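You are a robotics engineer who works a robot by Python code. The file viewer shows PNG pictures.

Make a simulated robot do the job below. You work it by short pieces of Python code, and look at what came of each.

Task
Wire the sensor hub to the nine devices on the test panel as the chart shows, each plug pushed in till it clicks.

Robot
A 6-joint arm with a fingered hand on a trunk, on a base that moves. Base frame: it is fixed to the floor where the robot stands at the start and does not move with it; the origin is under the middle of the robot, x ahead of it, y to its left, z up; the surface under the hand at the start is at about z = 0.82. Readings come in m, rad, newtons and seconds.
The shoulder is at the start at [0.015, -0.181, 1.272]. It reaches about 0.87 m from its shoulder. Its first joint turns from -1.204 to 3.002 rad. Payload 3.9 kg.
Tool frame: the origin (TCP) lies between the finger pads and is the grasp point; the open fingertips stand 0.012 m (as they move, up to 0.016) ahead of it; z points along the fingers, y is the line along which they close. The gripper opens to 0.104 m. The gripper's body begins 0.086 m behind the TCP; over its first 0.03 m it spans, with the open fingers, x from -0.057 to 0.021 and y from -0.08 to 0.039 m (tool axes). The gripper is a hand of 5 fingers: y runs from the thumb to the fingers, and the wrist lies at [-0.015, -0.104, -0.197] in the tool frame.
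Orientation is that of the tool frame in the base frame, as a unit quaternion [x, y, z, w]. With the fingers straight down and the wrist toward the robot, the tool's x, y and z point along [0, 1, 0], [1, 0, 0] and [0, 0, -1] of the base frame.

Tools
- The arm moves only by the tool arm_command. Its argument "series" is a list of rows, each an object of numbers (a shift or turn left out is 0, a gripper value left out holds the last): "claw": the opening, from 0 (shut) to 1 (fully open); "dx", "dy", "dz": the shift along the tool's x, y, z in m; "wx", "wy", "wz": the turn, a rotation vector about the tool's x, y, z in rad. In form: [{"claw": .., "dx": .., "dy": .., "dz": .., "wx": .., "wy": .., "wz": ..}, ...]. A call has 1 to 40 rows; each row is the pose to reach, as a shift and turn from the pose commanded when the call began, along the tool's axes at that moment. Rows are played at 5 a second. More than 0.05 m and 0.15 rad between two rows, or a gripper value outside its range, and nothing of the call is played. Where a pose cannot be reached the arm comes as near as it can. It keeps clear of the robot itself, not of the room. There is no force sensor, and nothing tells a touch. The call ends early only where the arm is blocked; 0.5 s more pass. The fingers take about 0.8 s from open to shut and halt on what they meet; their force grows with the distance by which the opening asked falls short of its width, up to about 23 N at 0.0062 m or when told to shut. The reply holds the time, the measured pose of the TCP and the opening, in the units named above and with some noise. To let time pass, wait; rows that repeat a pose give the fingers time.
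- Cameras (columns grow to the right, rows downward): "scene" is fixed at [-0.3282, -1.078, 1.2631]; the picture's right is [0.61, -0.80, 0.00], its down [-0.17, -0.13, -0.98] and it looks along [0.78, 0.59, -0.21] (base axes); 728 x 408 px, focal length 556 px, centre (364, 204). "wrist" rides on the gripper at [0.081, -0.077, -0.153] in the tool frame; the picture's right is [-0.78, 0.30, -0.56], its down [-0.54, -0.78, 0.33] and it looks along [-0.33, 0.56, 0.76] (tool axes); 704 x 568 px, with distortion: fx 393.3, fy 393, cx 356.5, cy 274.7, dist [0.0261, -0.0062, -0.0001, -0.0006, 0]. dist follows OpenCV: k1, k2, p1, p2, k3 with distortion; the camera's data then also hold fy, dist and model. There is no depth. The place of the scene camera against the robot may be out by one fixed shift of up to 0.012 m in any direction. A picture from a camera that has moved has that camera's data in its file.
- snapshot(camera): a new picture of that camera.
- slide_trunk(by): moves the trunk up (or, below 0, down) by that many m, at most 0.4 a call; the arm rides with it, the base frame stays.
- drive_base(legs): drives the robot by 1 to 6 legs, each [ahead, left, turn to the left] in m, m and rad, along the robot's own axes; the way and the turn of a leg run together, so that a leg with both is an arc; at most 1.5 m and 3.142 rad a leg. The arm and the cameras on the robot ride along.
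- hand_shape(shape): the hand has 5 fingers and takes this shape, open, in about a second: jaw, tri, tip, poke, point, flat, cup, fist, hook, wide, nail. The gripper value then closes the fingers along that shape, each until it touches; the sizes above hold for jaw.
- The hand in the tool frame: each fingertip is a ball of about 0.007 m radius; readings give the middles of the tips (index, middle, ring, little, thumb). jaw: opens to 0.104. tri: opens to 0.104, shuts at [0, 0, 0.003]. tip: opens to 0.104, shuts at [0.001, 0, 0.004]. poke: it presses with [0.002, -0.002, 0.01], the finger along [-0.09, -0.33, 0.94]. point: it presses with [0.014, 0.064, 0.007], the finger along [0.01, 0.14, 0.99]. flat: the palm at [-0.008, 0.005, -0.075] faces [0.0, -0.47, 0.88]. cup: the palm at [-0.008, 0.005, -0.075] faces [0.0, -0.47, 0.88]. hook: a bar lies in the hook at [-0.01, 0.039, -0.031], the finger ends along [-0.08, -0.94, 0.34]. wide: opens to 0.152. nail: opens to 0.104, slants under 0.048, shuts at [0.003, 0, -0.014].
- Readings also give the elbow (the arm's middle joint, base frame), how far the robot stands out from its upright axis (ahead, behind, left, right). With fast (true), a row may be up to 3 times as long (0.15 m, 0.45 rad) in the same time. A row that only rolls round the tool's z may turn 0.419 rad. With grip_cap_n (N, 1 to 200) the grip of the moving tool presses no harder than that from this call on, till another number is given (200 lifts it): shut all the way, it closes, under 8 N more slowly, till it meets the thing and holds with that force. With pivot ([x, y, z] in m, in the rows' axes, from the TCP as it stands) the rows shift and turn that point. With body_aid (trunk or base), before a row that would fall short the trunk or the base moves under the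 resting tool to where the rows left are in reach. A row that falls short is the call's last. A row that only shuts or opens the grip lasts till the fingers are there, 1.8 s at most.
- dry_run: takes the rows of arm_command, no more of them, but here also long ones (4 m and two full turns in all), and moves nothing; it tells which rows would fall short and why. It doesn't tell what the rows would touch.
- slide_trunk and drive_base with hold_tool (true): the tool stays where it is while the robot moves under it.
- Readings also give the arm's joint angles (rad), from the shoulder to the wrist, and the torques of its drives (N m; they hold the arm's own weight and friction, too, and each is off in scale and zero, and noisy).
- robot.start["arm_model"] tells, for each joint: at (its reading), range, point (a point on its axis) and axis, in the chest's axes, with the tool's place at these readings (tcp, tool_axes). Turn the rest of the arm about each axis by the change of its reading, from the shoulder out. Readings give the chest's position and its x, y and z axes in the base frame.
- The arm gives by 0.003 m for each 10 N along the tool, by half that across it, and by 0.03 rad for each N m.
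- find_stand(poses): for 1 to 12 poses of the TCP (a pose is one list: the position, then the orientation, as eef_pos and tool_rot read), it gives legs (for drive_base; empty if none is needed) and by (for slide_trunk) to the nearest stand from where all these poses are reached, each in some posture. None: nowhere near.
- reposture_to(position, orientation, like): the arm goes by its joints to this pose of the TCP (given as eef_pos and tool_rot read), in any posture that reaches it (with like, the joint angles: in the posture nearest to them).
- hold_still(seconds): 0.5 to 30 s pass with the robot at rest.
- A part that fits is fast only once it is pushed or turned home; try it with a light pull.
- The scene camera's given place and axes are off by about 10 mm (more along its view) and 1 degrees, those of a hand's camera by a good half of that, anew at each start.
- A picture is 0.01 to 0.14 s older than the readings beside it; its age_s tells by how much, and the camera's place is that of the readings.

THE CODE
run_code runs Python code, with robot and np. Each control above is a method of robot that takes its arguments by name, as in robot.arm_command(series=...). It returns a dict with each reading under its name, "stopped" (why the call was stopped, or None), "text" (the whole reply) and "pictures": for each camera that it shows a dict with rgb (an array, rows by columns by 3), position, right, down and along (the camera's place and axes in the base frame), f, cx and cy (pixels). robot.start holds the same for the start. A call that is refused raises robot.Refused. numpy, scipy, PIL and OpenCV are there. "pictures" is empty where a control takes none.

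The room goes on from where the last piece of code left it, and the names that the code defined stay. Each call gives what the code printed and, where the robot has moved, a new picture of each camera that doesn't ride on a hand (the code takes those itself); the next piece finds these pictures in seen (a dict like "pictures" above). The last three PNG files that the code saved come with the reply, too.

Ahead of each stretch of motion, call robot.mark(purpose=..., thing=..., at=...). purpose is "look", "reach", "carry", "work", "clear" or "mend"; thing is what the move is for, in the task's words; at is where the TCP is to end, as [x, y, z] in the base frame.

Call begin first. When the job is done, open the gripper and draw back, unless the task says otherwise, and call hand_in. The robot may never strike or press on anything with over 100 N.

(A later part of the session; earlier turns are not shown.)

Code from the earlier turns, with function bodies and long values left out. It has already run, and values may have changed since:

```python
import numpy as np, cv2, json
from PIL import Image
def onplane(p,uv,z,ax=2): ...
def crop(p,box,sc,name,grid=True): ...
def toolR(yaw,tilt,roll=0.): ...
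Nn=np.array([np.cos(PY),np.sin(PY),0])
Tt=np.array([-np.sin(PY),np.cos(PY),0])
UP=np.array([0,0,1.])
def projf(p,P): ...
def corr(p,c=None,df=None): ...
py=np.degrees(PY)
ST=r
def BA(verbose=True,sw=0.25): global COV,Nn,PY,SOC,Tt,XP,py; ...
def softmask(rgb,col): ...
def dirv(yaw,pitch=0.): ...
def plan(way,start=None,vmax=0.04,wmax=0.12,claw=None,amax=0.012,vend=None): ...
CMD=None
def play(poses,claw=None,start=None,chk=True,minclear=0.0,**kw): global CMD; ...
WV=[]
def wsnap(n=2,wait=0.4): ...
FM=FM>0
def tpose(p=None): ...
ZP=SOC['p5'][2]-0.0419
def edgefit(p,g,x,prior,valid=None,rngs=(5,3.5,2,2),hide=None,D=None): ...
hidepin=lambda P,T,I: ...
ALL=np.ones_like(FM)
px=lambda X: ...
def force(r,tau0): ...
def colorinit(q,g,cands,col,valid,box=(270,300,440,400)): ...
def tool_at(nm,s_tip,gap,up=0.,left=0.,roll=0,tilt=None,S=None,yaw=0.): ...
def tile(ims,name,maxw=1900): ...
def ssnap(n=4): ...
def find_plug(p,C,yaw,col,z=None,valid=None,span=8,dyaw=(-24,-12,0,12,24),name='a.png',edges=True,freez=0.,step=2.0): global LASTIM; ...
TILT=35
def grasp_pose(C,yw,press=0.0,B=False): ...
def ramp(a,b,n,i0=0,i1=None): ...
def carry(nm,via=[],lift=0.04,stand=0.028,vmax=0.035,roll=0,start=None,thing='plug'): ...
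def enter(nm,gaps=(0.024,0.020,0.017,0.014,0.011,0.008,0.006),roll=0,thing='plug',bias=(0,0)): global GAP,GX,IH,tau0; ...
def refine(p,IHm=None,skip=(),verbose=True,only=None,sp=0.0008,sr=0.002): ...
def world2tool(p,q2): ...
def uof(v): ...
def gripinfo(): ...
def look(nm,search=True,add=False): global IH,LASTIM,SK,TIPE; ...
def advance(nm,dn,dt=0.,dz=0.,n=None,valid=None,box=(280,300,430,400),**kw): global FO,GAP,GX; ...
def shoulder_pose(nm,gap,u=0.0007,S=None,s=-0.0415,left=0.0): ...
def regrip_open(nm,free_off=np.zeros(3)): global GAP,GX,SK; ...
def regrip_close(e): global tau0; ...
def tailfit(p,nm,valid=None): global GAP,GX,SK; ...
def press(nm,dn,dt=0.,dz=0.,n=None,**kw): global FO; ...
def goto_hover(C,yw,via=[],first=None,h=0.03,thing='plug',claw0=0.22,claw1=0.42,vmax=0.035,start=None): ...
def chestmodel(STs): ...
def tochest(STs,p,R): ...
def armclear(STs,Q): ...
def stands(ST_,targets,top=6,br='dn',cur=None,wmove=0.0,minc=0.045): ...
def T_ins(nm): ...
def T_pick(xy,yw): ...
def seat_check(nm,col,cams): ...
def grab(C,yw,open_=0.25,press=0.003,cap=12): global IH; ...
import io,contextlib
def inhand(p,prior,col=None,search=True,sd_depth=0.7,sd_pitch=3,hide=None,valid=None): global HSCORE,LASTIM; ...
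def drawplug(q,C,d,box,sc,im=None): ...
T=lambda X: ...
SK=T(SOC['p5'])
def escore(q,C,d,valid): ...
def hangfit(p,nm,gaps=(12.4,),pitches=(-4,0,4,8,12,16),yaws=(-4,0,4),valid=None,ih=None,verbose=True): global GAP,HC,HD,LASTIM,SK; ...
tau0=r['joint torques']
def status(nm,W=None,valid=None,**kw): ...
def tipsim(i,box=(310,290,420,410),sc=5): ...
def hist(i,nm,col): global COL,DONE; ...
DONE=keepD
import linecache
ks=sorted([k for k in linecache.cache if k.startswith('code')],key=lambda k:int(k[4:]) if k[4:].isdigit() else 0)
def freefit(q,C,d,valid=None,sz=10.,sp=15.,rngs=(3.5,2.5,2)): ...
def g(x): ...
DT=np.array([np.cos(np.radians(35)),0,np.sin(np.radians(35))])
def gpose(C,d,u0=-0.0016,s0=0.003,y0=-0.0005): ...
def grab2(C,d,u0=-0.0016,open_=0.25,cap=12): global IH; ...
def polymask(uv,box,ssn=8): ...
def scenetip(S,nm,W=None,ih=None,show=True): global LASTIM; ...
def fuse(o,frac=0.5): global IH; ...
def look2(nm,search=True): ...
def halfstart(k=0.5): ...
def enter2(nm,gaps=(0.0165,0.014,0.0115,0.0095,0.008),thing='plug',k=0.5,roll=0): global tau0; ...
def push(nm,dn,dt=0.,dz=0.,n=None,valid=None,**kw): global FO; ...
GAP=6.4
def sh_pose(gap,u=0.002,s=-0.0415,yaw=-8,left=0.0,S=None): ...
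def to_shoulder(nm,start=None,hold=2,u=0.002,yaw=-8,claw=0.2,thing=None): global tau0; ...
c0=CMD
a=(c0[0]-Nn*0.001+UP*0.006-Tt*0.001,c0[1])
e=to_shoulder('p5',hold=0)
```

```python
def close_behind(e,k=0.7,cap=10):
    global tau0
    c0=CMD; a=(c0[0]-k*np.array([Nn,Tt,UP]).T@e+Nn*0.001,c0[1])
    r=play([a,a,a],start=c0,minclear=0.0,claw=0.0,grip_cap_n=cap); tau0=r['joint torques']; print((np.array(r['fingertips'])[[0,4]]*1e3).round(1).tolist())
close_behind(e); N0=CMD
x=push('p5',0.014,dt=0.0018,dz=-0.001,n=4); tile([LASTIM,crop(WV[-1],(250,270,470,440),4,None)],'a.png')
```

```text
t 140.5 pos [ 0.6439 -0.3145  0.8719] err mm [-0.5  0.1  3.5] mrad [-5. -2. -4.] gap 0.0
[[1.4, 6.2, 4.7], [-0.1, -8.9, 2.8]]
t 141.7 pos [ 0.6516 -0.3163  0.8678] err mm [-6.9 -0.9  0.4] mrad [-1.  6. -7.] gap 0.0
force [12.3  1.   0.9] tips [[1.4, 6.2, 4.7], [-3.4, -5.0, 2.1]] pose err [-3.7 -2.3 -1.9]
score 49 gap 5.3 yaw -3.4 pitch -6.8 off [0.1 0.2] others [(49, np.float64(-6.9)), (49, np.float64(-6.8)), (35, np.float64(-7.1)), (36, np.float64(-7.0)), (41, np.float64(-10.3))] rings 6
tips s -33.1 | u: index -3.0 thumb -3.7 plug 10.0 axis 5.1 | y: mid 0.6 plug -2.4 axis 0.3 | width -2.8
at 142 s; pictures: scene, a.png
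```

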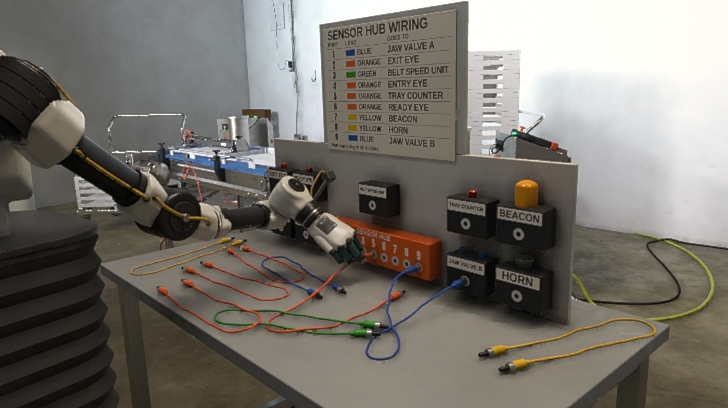

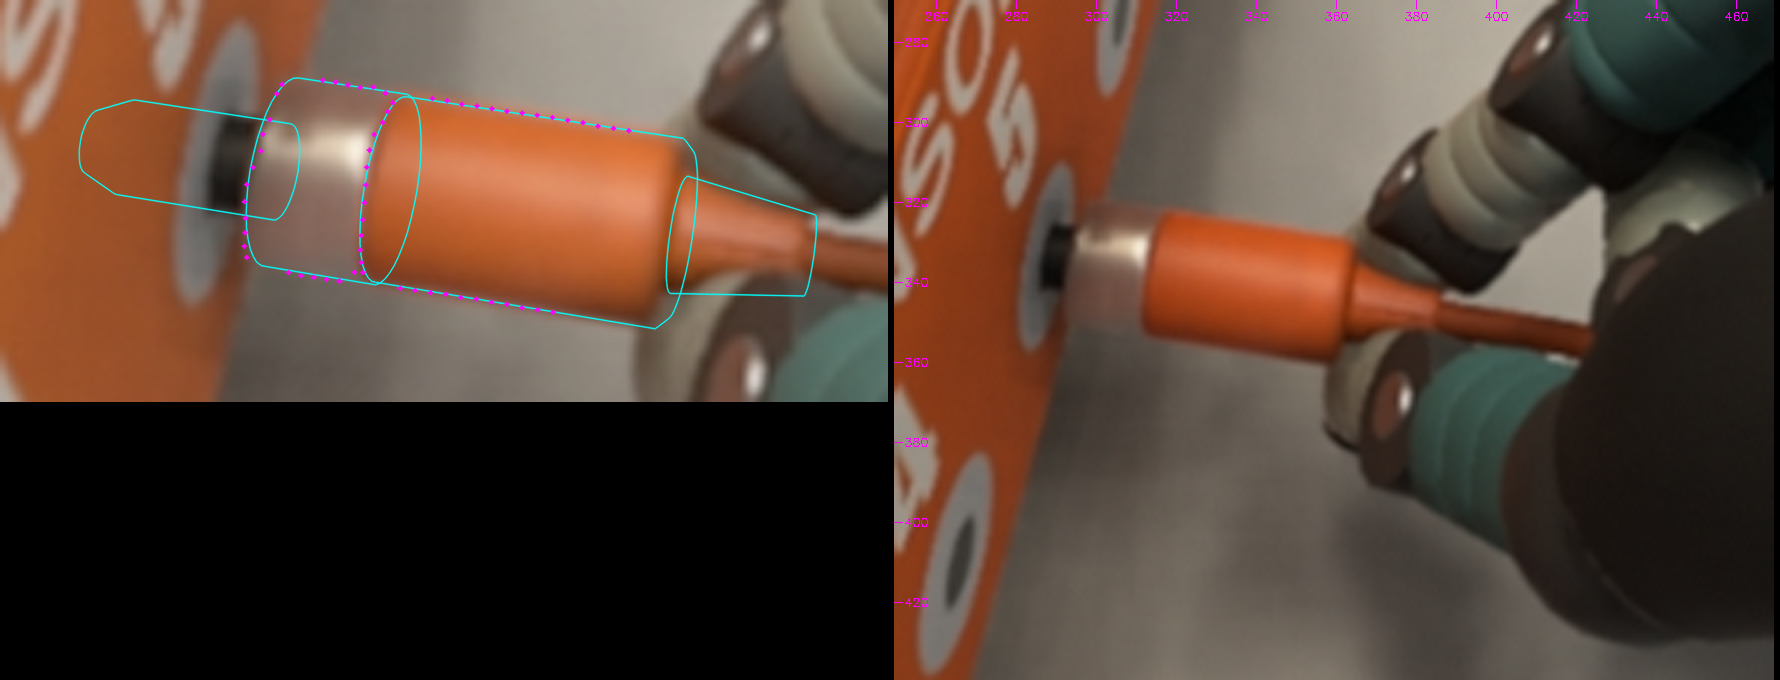

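```python
c0=CMD; a=(c0[0]-Nn*0.006-Tt*0.0008,c0[1]); b=(c0[0]-Nn*0.0115-Tt*0.0013+UP*0.0012,c0[1]); c=(b[0]+UP*0.0015,c0[1])
r=play([a,b,c],start=c0,minclear=0.0); W=wsnap(wait=0.2); print((np.array(r['fingertips'])[[0,4]]*1e3).round(1).tolist(),force(r,tau0))
x=status('p5',gaps=np.arange(4,10,1.5),pitches=(-3,0,3),yaws=(-3,0,3)); tile([LASTIM,crop(WV[-1],(250,270,470,440),4,None)],'a.png')
```

```text
t 142.7 pos [ 0.6477 -0.3165  0.8677] err mm [ 0.8 -1.9 -2.4] mrad [-1.  1. -3.] gap 0.0
[[1.4, 3.7, 3.8], [-1.7, -7.3, 2.4]] [-5.3  2.3  7.2]
score 58 gap 5.6 yaw -3.3 pitch -9.4 off [0.  0.1] others [(58, np.float64(-9.2)), (40, np.float64(-9.0)), (58, np.float64(-9.2)), (58, np.float64(-9.2)), (40, np.float64(-9.1))] rings 5
tips s -35.4 | u: index -2.3 thumb -2.9 plug 10.6 axis 3.6 | y: mid -1.8 plug -3.9 axis -1.1 | width -3.0
at 143 s; pictures: scene, a.png
```

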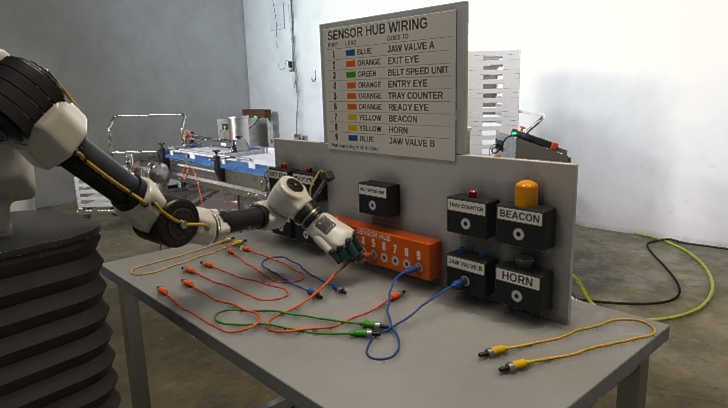

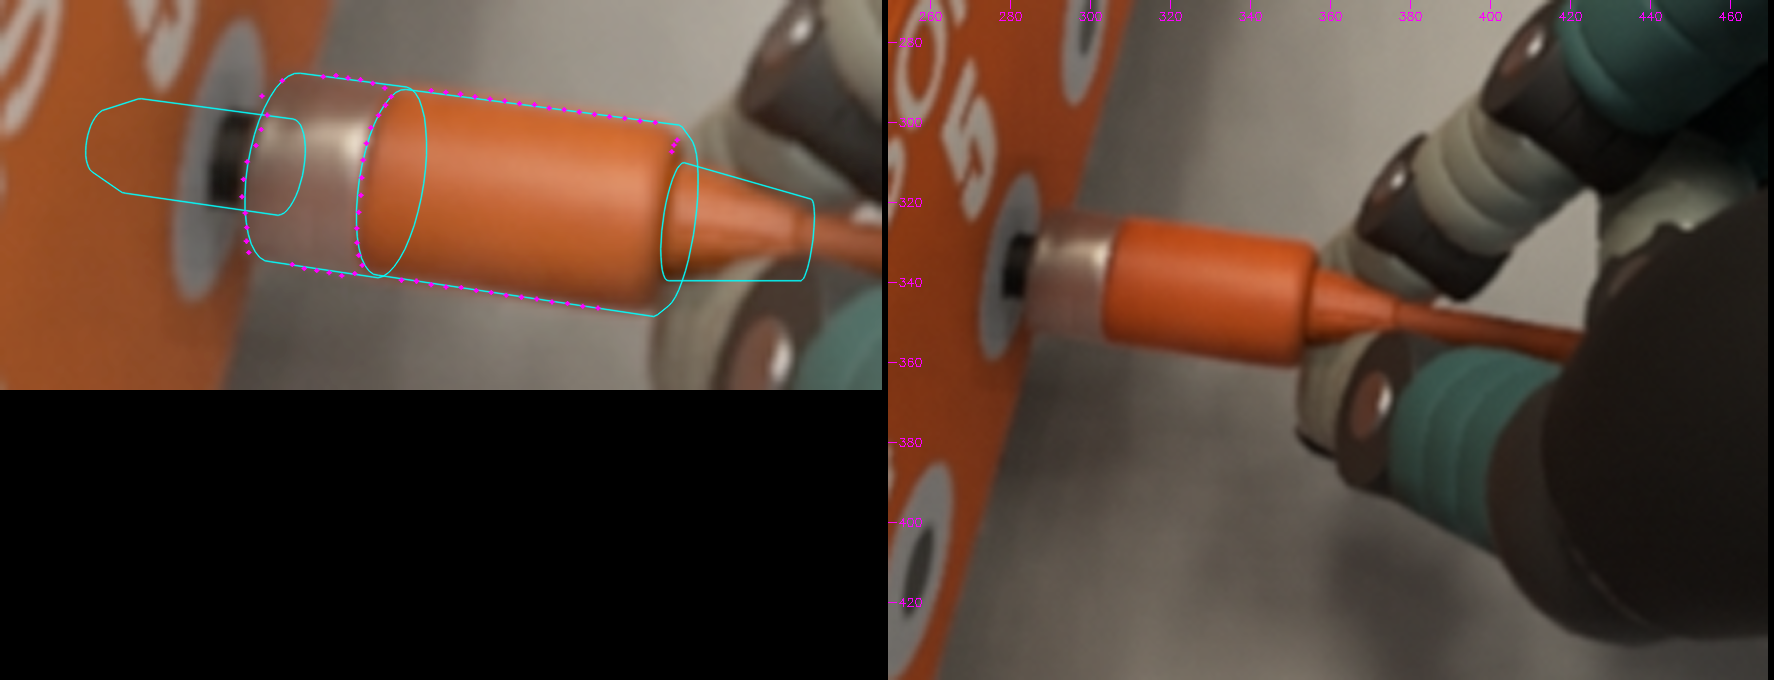

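```python
GAP=6.2; c0=CMD; tg=(N0[0]+UP*0.0014-Nn*0.0005,c0[1]); print((np.array([Nn,Tt,UP])@(tg[0]-c0[0])*1e3).round(1))
r=play([c0,tg,tg],start=c0,minclear=0.0,claw=0.11,grip_cap_n=200); W=wsnap(wait=0.2); print((np.array(r['fingertips'])[[0,4]]*1e3).round(1).tolist(),force(r,tau0))
x=status('p5',gaps=np.arange(4,10,1.5),pitches=(-3,0,3),yaws=(-3,0,3)); tile([LASTIM,crop(WV[-1],(250,270,470,440),4,None)],'a.png')
```

```text
[-3.  -0.5 -0.3]
t 144.0 pos [ 0.6441 -0.3175  0.8723] err mm [ 0.2 -3.   2.5] mrad [-0. -1. -5.] gap 0.0139
[[1.4, 12.6, 3.4], [-0.2, -13.8, 2.8]] [-0.8  0.3 -0.5]
score 67 gap 5.3 yaw -1.1 pitch -3.2 off [0.7 1.7] others [(67, np.float64(-3.2)), (67, np.float64(-3.3)), (55, np.float64(-5.3)), (67, np.float64(-3.3)), (67, np.float64(-3.3))] rings 6
tips s -40.9 | u: index -2.0 thumb -2.4 plug 4.5 axis 0.1 | y: mid -0.6 plug -3.0 axis -1.5 | width 12.4
at 144 s; pictures: scene, a.png
```

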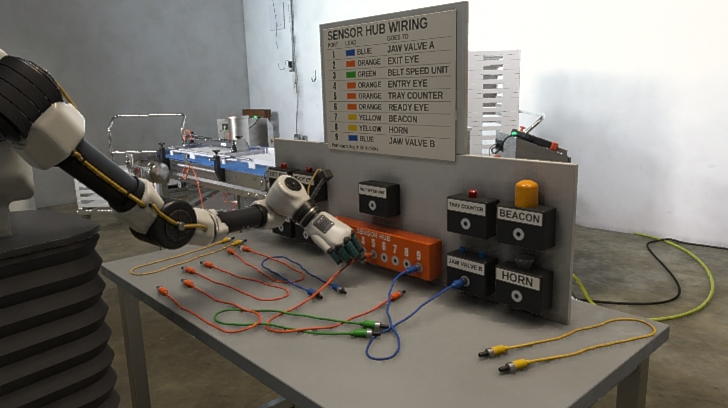

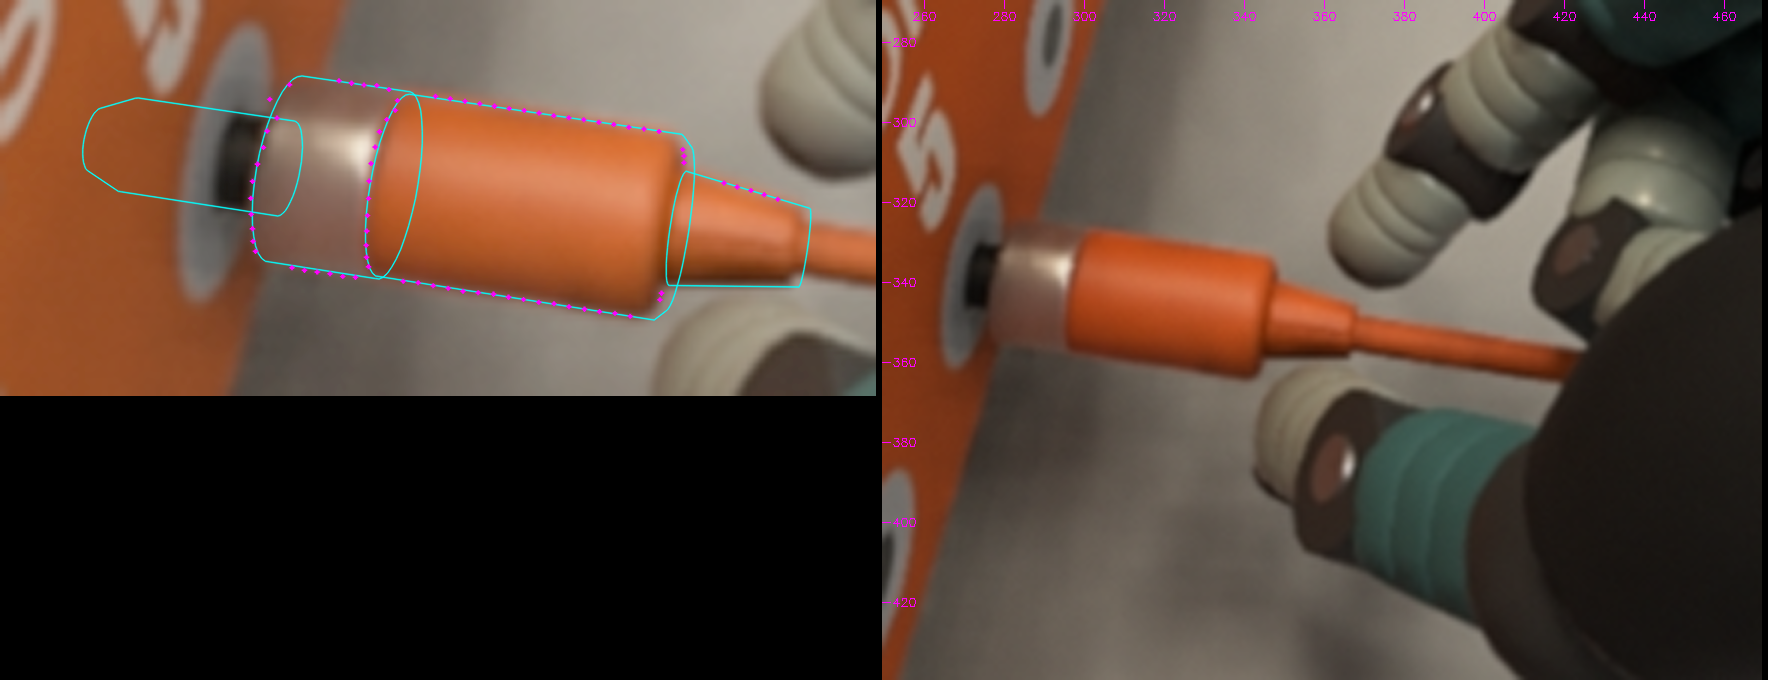

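```python
c0=CMD; a=(c0[0]+Tt*0.0008-UP*0.0004+Nn*0.001,c0[1])
r=play([a,a],start=c0,minclear=0.0,claw=0.03,grip_cap_n=200); tau0=r['joint torques']; N0=CMD; print((np.array(r['fingertips'])[[0,4]]*1e3).round(1).tolist())
x=push('p5',0.013,dt=0.0018,dz=0.0,n=4); tile([LASTIM,crop(WV[-1],(250,270,470,440),4,None)],'a.png')
```

```text
t 144.9 pos [ 0.6451 -0.3168  0.8709] err mm [ 0.1 -2.9  1.5] mrad [-0. -1. -5.] gap 0.0072
[[1.0, 8.0, 2.9], [-0.3, -7.9, 1.9]]
t 146.3 pos [ 0.652  -0.3164  0.8676] err mm [-6.1 -1.9 -1.8] mrad [ -1.  10. -10.] gap 0.0059
force [10.7  2.4  4.5] tips [[2.4, 7.9, 3.2], [-2.9, -5.2, 1.1]] pose err [-4.  -2.3 -4.3]
score 55 gap 5.1 yaw -2.3 pitch -7.5 off [-0.   0.3] others [(40, np.float64(-10.2)), (55, np.float64(-7.5)), (40, np.float64(-9.9)), (55, np.float64(-7.4)), (55, np.float64(-7.3))] rings 5
tips s -33.6 | u: index -1.2 thumb -2.6 plug 10.4 axis 4.7 | y: mid 1.4 plug -0.9 axis 0.8 | width -0.9
at 147 s; pictures: scene, a.png
```

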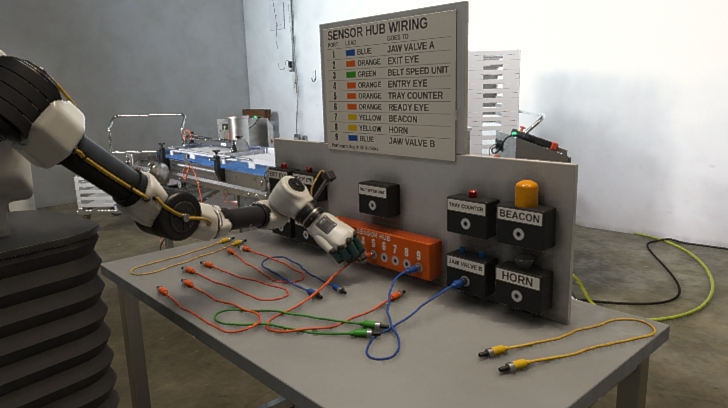

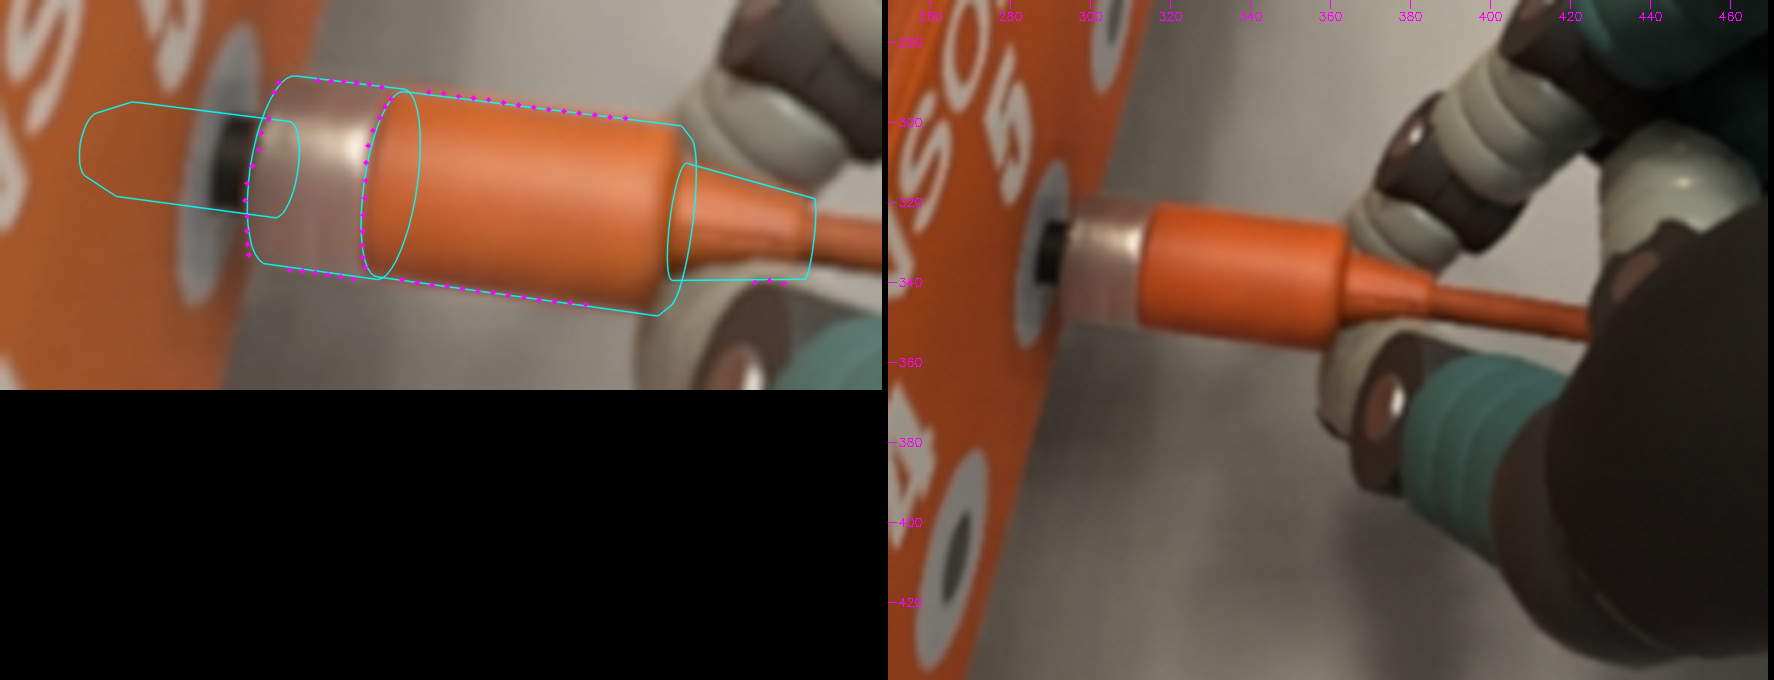

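```python
def axinfo(i,nm,skip=()):
    p=WV[i]; q2,ob=refine(p,None,skip=list(skip)+[nm],verbose=False); Rw,tw=world2tool(p,q2); S_,n_=Rw@SOC[nm]+tw,Rw@Nn; f=np.array(p['st']['fingertips']); B_=np.array([Nn,Tt,UP])@Rw.T
    print(i,nm,'rings',len(ob),'gapread %.1f'%(p['st']['finger_gap']*1e3),'index (n,t,z)',(B_@(f[0]-S_)*1e3).round(1),'thumb',(B_@(f[4]-S_)*1e3).round(1),'tcp',(B_@(-S_)*1e3).round(1))
for i in (18,19,20,21,22,23,24,26,27,28,29,30,31): axinfo(i,'B')
for i in range(41,52): axinfo(i,'p9',['B'])
for i in range(len(WV)-5,len(WV)): axinfo(i,'p5',['B','p9'])
bx=(270,290,420,400)
tile([tipsim(i,bx,3) for i in (23,24,28,29)],'a.png'); tile([tipsim(i,bx,3) for i in (43,44,48,50)],'b.png')
```

```text
18 B rings 2 gapread 25.5 index (n,t,z) [-51.3 -18.7  -2.8] thumb [-52.3  21.1  -2.3] tcp [-53.7   1.    0.6]
19 B rings 2 gapread 2.5 index (n,t,z) [-47.4  -9.1  -1. ] thumb [-49.1  10.3  -0.3] tcp [-50.5   0.4   1.7]
20 B rings 2 gapread 1.4 index (n,t,z) [-44.5  -5.    0.8] thumb [-47.4   8.8   1. ] tcp [-47.6   0.    3.3]
21 B rings 2 gapread 2.1 index (n,t,z) [-41.9  -7.8   1.4] thumb [-46.3   6.9   0.6] tcp [-45.7  -3.1   3.4]
22 B rings 2 gapread 2.1 index (n,t,z) [-38.3  -6.1   5.1] thumb [-44.4   5.2   2.6] tcp [-41.5  -3.5   6.5]
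23 B rings 2 gapread 2.4 index (n,t,z) [-47.9 -10.   -3.9] thumb [-49.4   7.8  -4.2] tcp [-51.   -1.1  -1.3]
24 B rings 2 gapread 2.2 index (n,t,z) [-42.  -10.9  -4.4] thumb [-47.1   7.   -6. ] tcp [-45.4  -2.1  -1.6]
26 B rings 2 gapread 2.9 index (n,t,z) [-40.2 -11.7  -3.8] thumb [-45.2   6.2  -5.4] tcp [-43.5  -2.8  -1. ]
27 B rings 2 gapread 2.5 index (n,t,z) [-32.3 -11.4  -4.9] thumb [-42.6   8.7  -8.2] tcp [-35.2  -0.5  -1.9]
28 B rings 2 gapread 1.3 index (n,t,z) [-44.7  -7.6  -2.5] thumb [-47.4   8.8  -2.8] tcp [-48.8   0.2  -0.4]
29 B rings 2 gapread 0.2 index (n,t,z) [-39.1 -10.6  -4. ] thumb [-43.3   5.4  -5.5] tcp [-42.6  -2.7  -1.2]
30 B rings 2 gapread 0.2 index (n,t,z) [-35.5  -9.5  -3.6] thumb [-38.8   7.4  -5.5] tcp [-38.2  -0.3  -1.2]
31 B rings 1 gapread 0.1 index (n,t,z) [-38.7  -6.5  -5.9] thumb [-40.9   9.1  -4.1] tcp [-43.5   1.9  -2.6]
41 p9 rings 3 gapread 23.6 index (n,t,z) [-53.  -16.6  -4.5] thumb [-52.7  19.4  -3.6] tcp [-55.    0.1  -1.2]
42 p9 rings 3 gapread 2.5 index (n,t,z) [-43.9 -10.5  -3.1] thumb [-48.9   7.3  -4.7] tcp [-46.6  -2.3  -0.8]
43 p9 rings 3 gapread 1.1 index (n,t,z) [-50.3 -10.   -5.6] thumb [-51.4   7.1  -5. ] tcp [-53.5  -1.1  -2.7]
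44 p9 rings 3 gapread 1.3 index (n,t,z) [-44.  -11.2  -5.3] thumb [-47.9   5.8  -6.8] tcp [-45.9  -1.4  -2.6]
45 p9 rings 3 gapread 2.3 index (n,t,z) [-40.   -9.6  -4.4] thumb [-46.    7.3  -5.6] tcp [-43.3   1.4  -1. ]
46 p9 rings 3 gapread 2.4 index (n,t,z) [-38.7  -9.6  -4.6] thumb [-44.6   7.3  -5.8] tcp [-41.9   1.4  -1.2]
47 p9 rings 3 gapread 2.4 index (n,t,z) [-38.1 -10.   -5.3] thumb [-44.6   7.3  -6.8] tcp [-41.3   1.   -1.9]
48 p9 rings 3 gapread 2.3 index (n,t,z) [-37.8 -10.   -5.9] thumb [-43.3   6.9  -6.6] tcp [-40.9   2.   -2.4]
49 p9 rings 3 gapread 2.4 index (n,t,z) [-37.4  -9.2  -5.6] thumb [-43.5   7.1  -6.3] tcp [-40.1   1.7  -2.5]
50 p9 rings 3 gapread 2.3 index (n,t,z) [-37.1  -9.4  -6.1] thumb [-43.2   6.9  -7.7] tcp [-39.9   1.5  -3. ]
51 p9 rings 2 gapread 1.7 index (n,t,z) [-30.6  -4.4 -11.4] thumb [-36.1   2.1 -11.4] tcp [-34.2   2.9  -9.3]
76 p5 rings 6 gapread 18.6 index (n,t,z) [-49.8 -17.9  -5.2] thumb [-45.7  18.8  -3.4] tcp [-49.7  -0.1  -1.1]
77 p5 rings 6 gapread 0.0 index (n,t,z) [-37.9  -6.3  -8.1] thumb [-41.7   5.6  -8.8] tcp [-40.8   0.4  -5.1]
78 p5 rings 5 gapread 0.0 index (n,t,z) [-41.7  -5.   -5.9] thumb [-43.5   6.4  -6.5] tcp [-44.5  -0.9  -3.6]
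79 p5 rings 6 gapread 13.9 index (n,t,z) [-47.6 -14.   -2.1] thumb [-45.5  12.4  -2.5] tcp [-48.9  -1.1  -0.1]
80 p5 rings 5 gapread 5.9 index (n,t,z) [-38.3  -7.4  -6. ] thumb [-41.8   6.4  -7.3] tcp [-40.8   1.   -4.7]
at 147 s; pictures: a.png, b.png
```

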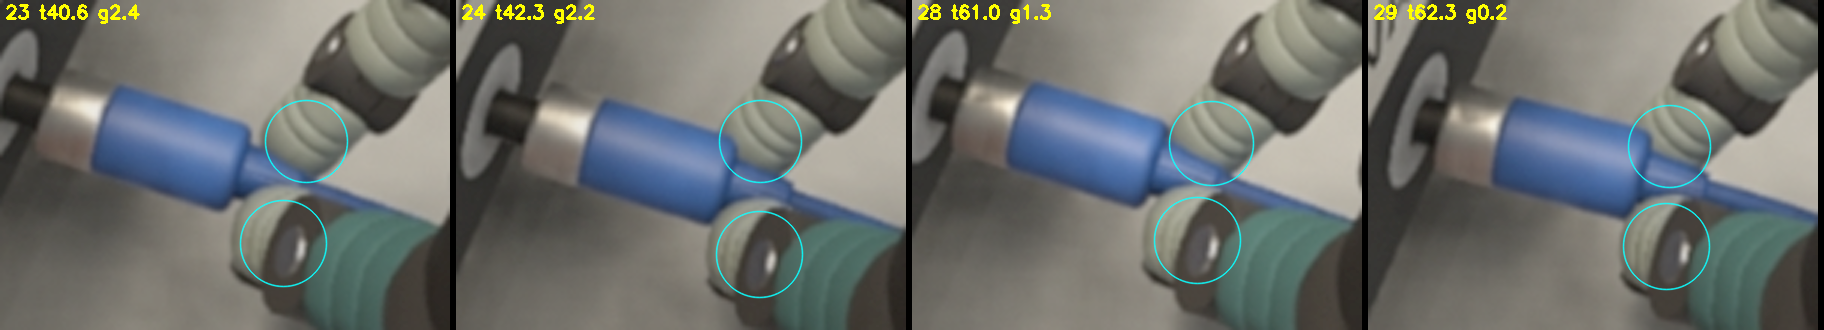

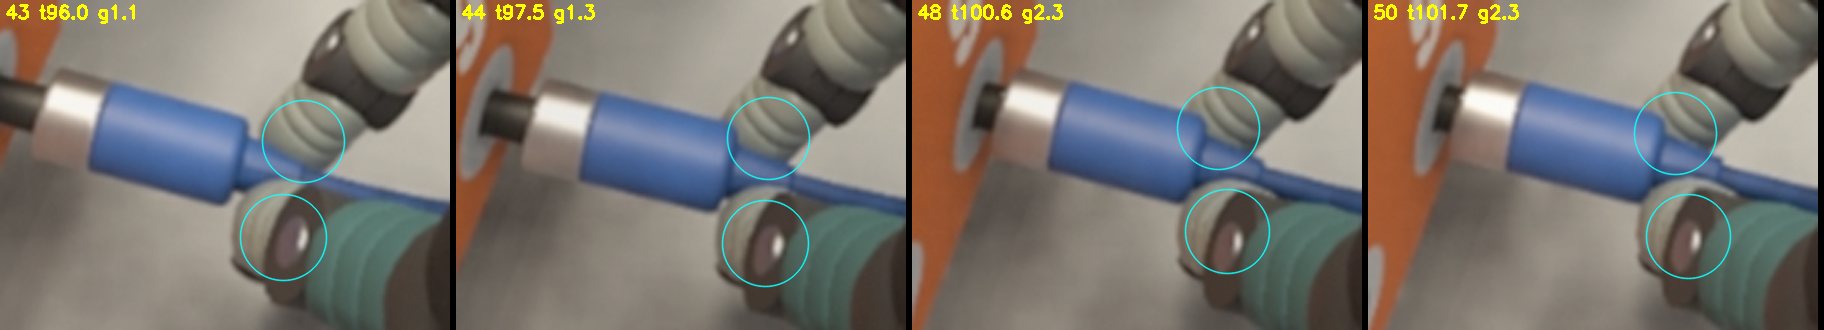

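```python
def fitn(i,nm,skip=()):
    """gap and visible slant of a plug in its socket, with free scale"""
    p=WV[i]; q2,ob=refine(p,None,skip=list(skip)+[nm],verbose=False); S0=SOC[nm]
    def g(x):
        d=dirv(np.radians(py+x[1]),0.); return S0+Nn*0.004-d*(x[0]+4)*1e-3+Tt*x[2]*1e-3,d
    best=None
    for g0 in np.arange(0,13,1.5):
        for y0 in (-3,3):
            s=escore(q2,*g([g0,y0,0]),FM)
            if best is None or s>best[0]: best=(s,g0,y0)
    x,info=edgefit(q2,g,np.array([best[1],best[2],0.]),lambda x:[x[2]/0.5],FM,rngs=(4,3,2),hide=lambda P_,T,I:(I//2!=4)&(I//2!=7)&((P_-S0)@Nn<-0.004)|(I//2==5))
    return x
for base,idx,nm,sk in [(23,(24,25,26,27),'B',[]),(28,(29,30,31),'B',[]),(43,range(44,52),'p9',['B']),(79,(77,80),'p5',['B','p9'])]:
    for i in idx: print(i,force(WV[i]['st'],WV[base]['st']['joint torques']),'gap, slant',fitn(i,nm,sk).round(1))
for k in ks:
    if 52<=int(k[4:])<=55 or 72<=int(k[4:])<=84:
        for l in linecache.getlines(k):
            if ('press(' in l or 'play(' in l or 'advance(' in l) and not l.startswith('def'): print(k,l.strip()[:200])
```

```text
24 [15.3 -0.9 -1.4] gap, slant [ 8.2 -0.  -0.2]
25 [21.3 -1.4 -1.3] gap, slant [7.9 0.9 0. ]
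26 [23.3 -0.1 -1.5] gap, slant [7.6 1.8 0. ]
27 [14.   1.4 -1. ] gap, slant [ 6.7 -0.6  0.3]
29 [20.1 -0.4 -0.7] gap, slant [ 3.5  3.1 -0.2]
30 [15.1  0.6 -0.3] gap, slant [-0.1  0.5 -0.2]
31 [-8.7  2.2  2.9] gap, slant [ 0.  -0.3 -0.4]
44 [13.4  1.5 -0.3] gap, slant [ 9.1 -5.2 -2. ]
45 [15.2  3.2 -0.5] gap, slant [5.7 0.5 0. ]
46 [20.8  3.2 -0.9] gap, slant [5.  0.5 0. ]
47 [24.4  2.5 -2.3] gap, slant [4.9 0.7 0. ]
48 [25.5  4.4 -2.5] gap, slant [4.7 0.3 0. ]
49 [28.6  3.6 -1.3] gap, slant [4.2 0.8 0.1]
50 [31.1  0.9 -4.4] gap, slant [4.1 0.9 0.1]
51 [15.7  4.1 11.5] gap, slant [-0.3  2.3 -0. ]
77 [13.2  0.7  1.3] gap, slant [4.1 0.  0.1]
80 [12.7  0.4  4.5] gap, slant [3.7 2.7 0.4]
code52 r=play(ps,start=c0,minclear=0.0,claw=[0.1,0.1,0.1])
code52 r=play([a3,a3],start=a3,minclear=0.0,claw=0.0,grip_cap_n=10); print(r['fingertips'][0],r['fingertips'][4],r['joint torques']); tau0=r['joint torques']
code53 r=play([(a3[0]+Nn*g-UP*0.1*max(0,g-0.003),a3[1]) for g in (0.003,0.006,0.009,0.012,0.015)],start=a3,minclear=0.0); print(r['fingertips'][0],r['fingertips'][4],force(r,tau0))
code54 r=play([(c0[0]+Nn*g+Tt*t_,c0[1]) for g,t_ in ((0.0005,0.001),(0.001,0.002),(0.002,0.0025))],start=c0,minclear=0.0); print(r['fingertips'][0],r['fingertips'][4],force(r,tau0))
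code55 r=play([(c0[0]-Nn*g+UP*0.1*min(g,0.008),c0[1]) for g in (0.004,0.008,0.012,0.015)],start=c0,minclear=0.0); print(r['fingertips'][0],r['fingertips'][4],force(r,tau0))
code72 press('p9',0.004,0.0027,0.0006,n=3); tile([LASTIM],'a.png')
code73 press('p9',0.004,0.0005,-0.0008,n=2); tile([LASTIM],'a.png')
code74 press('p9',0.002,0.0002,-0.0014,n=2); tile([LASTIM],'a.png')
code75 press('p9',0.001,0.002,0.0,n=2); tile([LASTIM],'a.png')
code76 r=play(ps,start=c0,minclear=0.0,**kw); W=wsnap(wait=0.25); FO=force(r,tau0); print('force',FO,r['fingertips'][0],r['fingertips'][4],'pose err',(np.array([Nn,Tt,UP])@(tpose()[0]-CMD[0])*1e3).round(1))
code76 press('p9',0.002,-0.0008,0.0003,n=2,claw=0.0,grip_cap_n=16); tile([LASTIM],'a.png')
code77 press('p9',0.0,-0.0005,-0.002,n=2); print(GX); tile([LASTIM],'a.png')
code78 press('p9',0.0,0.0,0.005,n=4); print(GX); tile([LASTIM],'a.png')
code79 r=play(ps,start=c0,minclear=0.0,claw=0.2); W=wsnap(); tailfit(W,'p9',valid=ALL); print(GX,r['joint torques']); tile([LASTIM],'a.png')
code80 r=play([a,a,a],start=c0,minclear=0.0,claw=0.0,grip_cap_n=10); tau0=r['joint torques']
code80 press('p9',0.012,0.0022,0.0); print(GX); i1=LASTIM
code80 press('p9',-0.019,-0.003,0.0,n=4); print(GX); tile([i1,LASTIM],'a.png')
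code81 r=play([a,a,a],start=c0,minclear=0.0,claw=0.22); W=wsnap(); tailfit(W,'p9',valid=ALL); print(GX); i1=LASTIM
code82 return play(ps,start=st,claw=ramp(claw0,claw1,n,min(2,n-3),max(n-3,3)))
at 147 s; pictures: none, as the robot has not moved
```

```python
GAP=4.8; c0=CMD
off=np.array([Nn,Tt,UP]).T@np.array([0.0,-0.0008,0.0008])   # free-air offset of the hand from the command, as last seen
tg=sh_pose(GAP*1e-3,u=-0.0003,yaw=0,s=-0.0405,left=0.0003); tg=(tg[0]-off,tg[1])
print((np.array([Nn,Tt,UP])@(tg[0]-c0[0])*1e3).round(1),(np.array([Nn,Tt,UP])@(tg[0]-N0[0])*1e3).round(1))
ps=plan([tg],start=c0,vmax=0.012,wmax=0.06,amax=0.006,vend=0.004)
r=play(ps+[tg],start=c0,minclear=0.0,claw=[0.04]+[0.11]*len(ps)); W=wsnap(wait=0.25)
axinfo(len(WV)-1,'p5',DONE); print(fitn(len(WV)-1,'p5',DONE)); tile([crop(W,(250,270,470,440),4,None)],'a.png')
```

```text
[-11.   -2.3  -0.1] [ 2.  -0.5 -0.1]
t 147.9 pos [ 0.6457 -0.3163  0.8714] err mm [-1.2 -1.5  2.2] mrad [-3. -3. -3.] gap 0.0107
81 p5 rings 6 gapread 10.7 index (n,t,z) [-42.7 -13.1  -2.7] thumb [-44.2  13.2  -2.7] tcp [-46.5  -0.7  -0.5]
[4.0138 0.6441 0.0019]
at 148 s; pictures: scene, a.png
```

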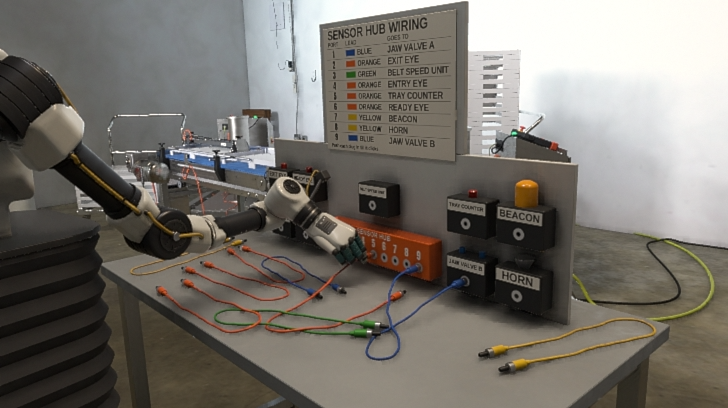

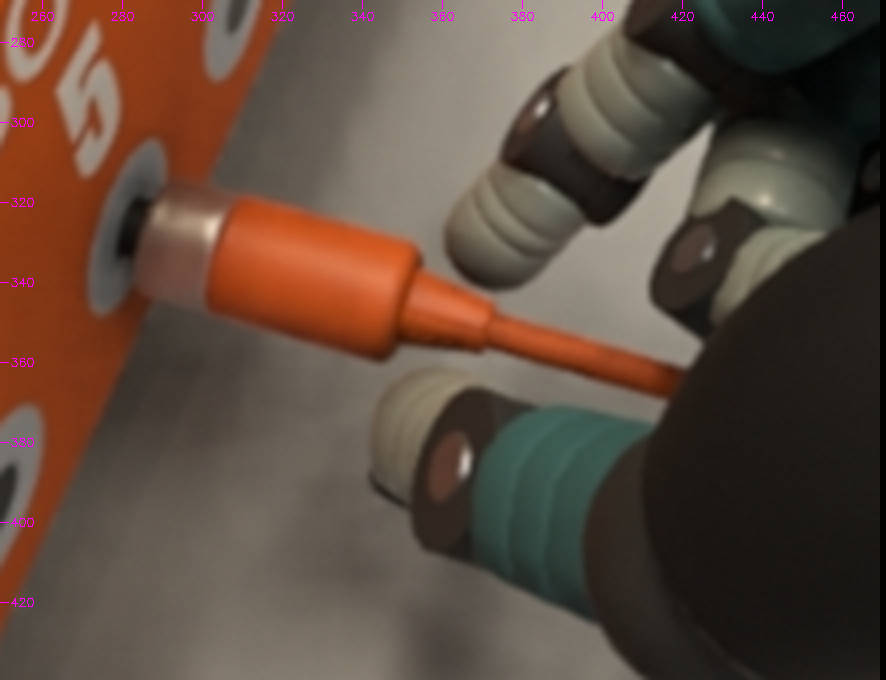

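```python
def pinfo(nm):
    i=len(WV)-1; axinfo(i,nm,DONE); x=fitn(i,nm,DONE); print('   gap %.1f slant %.1f force'%(x[0],x[1]),force(ST,tau0)); global GAP; GAP=x[0]; return x
def mv(dn,dt=0.,dz=0.,n=None,**kw):
    c0=CMD; n=n or max(1,int(np.ceil(abs(dn)/0.004)))
    ps=[(c0[0]+(Nn*dn+Tt*dt+UP*dz)*(k+1)/n,c0[1]) for k in range(n)]
    buf=io.StringIO()
    with contextlib.redirect_stdout(buf): r=play(ps,start=c0,minclear=0.0,**kw)
    wsnap(wait=0.2); return r
r=mv(0,0.0005,0.0009,n=3,claw=0.0,grip_cap_n=9); tau0=r['joint torques']; N0=CMD; pinfo('p5'); i1=tipsim(-1,bx,5)
mv(0.011,0.0016,0.0,n=3); pinfo('p5'); tile([i1,tipsim(-1,bx,5)],'a.png')
```

```text
82 p5 rings 6 gapread 0.1 index (n,t,z) [-43.1  -8.9  -3.8] thumb [-45.3   7.2  -2.5] tcp [-46.7  -0.8  -0.5]
   gap 4.1 slant 1.4 force [0. 0. 0.]
83 p5 rings 6 gapread 0.1 index (n,t,z) [-36.1  -9.2  -4.5] thumb [-39.6   7.2  -4.4] tcp [-39.8   0.5  -0.3]
   gap 0.1 slant 1.0 force [ 8.7  0.7 -0.4]
at 151 s; pictures: scene, a.png
```

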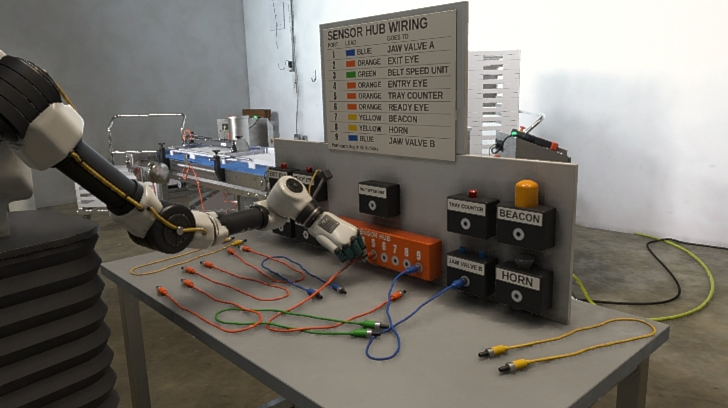

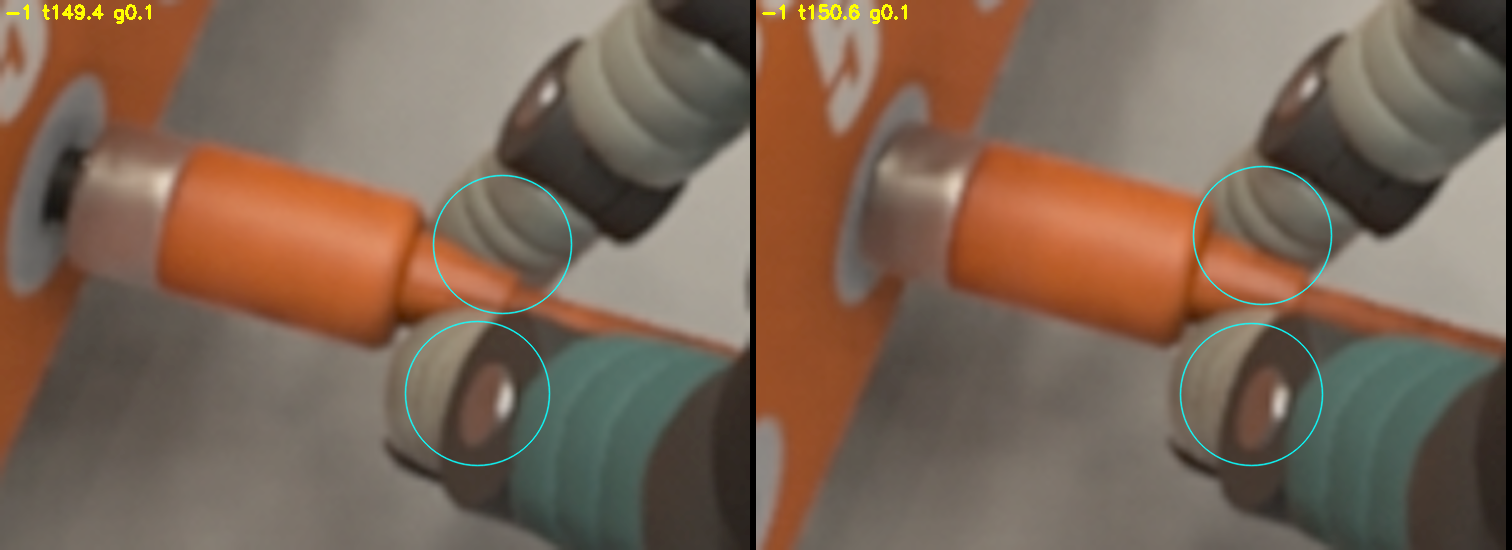

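```python
mv(-0.0125,-0.0018,0.0,n=3); pinfo('p5'); tile([tipsim(-1,bx,5)],'a.png'); Image.fromarray(WV[-1]['rgb']).save('b.png')
```

```text
84 p5 rings 6 gapread 0.1 index (n,t,z) [-39.8  -7.6  -3.3] thumb [-41.4   8.7  -1.9] tcp [-44.6   0.7  -0.4]
   gap -0.2 slant 1.4 force [-9.8  0.6  1.7]
at 152 s; pictures: scene, a.png, b.png
```

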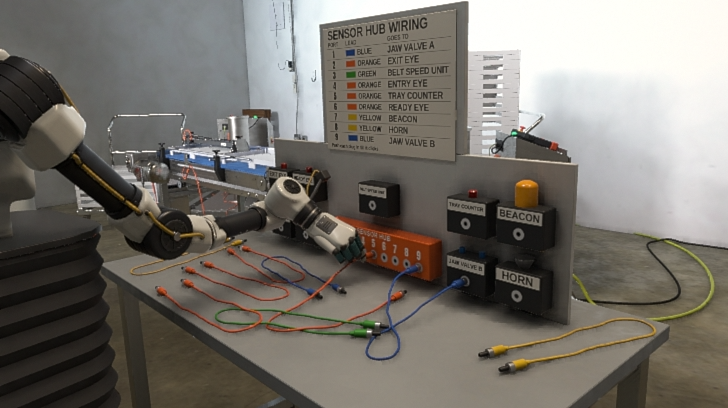

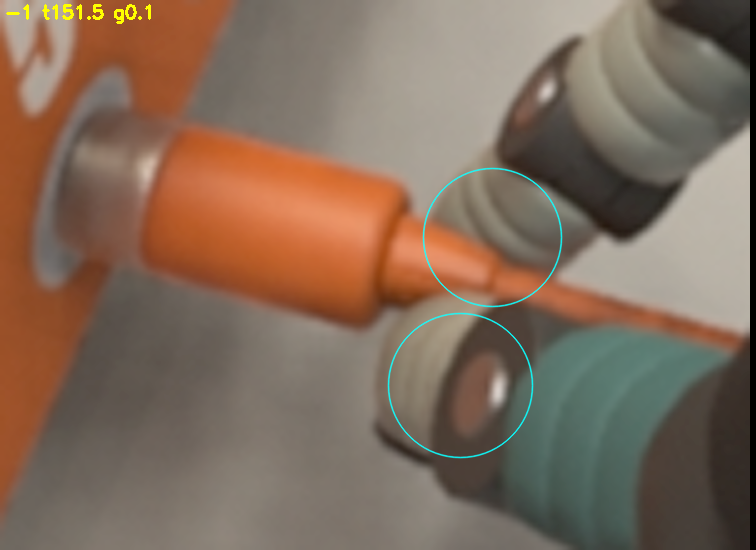

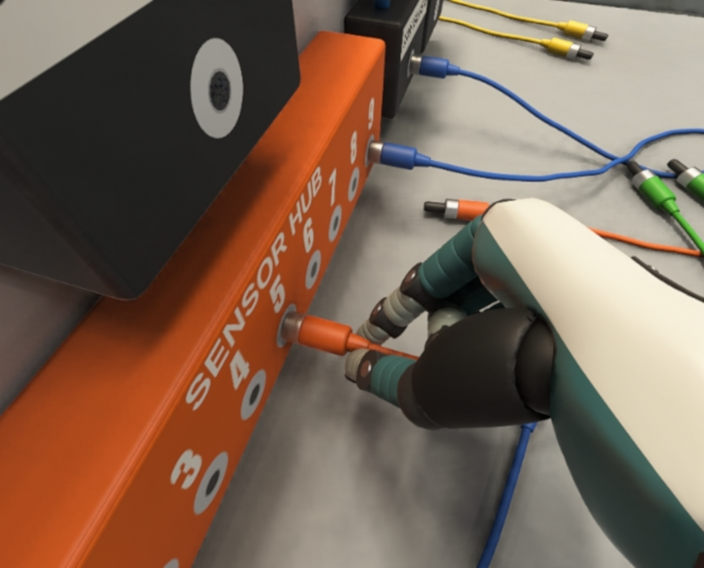

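```python
DONE.append('p5'); W=WV[-1]; S=ssnap(8); qs=corr(S); qw,ob=refine(W,None,skip=DONE)
def cordtri(qa,qb,col,pts,zs=np.arange(0.822,1.02,0.0005)):
    """points on a cord in picture a -> 3D, by the best colour match along the ray in picture b"""
    ma=cv2.GaussianBlur(softmask(qa['rgb'],col).astype(np.float32),(0,0),1.0); mb=cv2.GaussianBlur(softmask(qb['rgb'],col).astype(np.float32),(0,0),0.7); out=[]
    for u,v in pts:
        w=ma[v-5:v+6,u]; vv=(w*np.arange(v-5,v+6)).sum()/max(w.sum(),1e-6)
        X=np.array([onplane(qa,(u,vv),z) for z in zs]); uv=projf(qb,X).astype(np.float32); s=cv2.remap(mb,uv[None,:,0],uv[None,:,1],cv2.INTER_LINEAR)[0]
        pk=[i for i in range(1,len(s)-1) if s[i]>0.3 and s[i]>=s[max(0,i-6):i+7].max()]
        print((u,round(vv,1)),[(X[i].round(3).tolist()) for i in pk][:3])
cordtri(qw,qs,'blue',[(435,166),(460,171),(490,177),(520,179),(550,178),(580,173),(610,164)],zs=np.arange(0.822,0.89,0.0005))
C2,y2=find_plug(W,np.array([0.595,-0.457,ZP]),-8,'orange',span=6,name=None,valid=None)
tile([LASTIM,crop(S,(340,240,500,370),6,None)],'a.png'); print(SOC['p9'],SOC['TRAY'],SOC['B'])
```

```text
rings ['p3', 'p4', 'p6', 'p7', 'p8', 'BELT'] res px 0.13 e mm [-0.1 -0.3 -0.2] mrad [-0.8 -1.9 -1.7] sd depth 0.08
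(435, np.float64(163.9)) [[0.622, -0.458, 0.87]]
(460, np.float64(169.5)) [[0.605, -0.456, 0.869]]
(490, np.float64(175.2)) [[0.584, -0.458, 0.864]]
(520, np.float64(177.6)) [[0.561, -0.466, 0.858]]
(550, np.float64(177.0)) [[0.536, -0.478, 0.851]]
(580, np.float64(173.3)) [[0.508, -0.495, 0.843]]
(610, np.float64(164.0)) [[0.467, -0.535, 0.825], [0.477, -0.519, 0.836], [0.482, -0.511, 0.842]]
plug at [ 0.6016 -0.4741  0.8287] yaw -31.9 shift [ 9.6 -9. ] n 38 med 0.51
[ 0.6681 -0.4659  0.8706] [ 0.6453 -0.5899  0.9905] [ 0.6453 -0.5899  0.8705]
at 152 s; pictures: a.png
```

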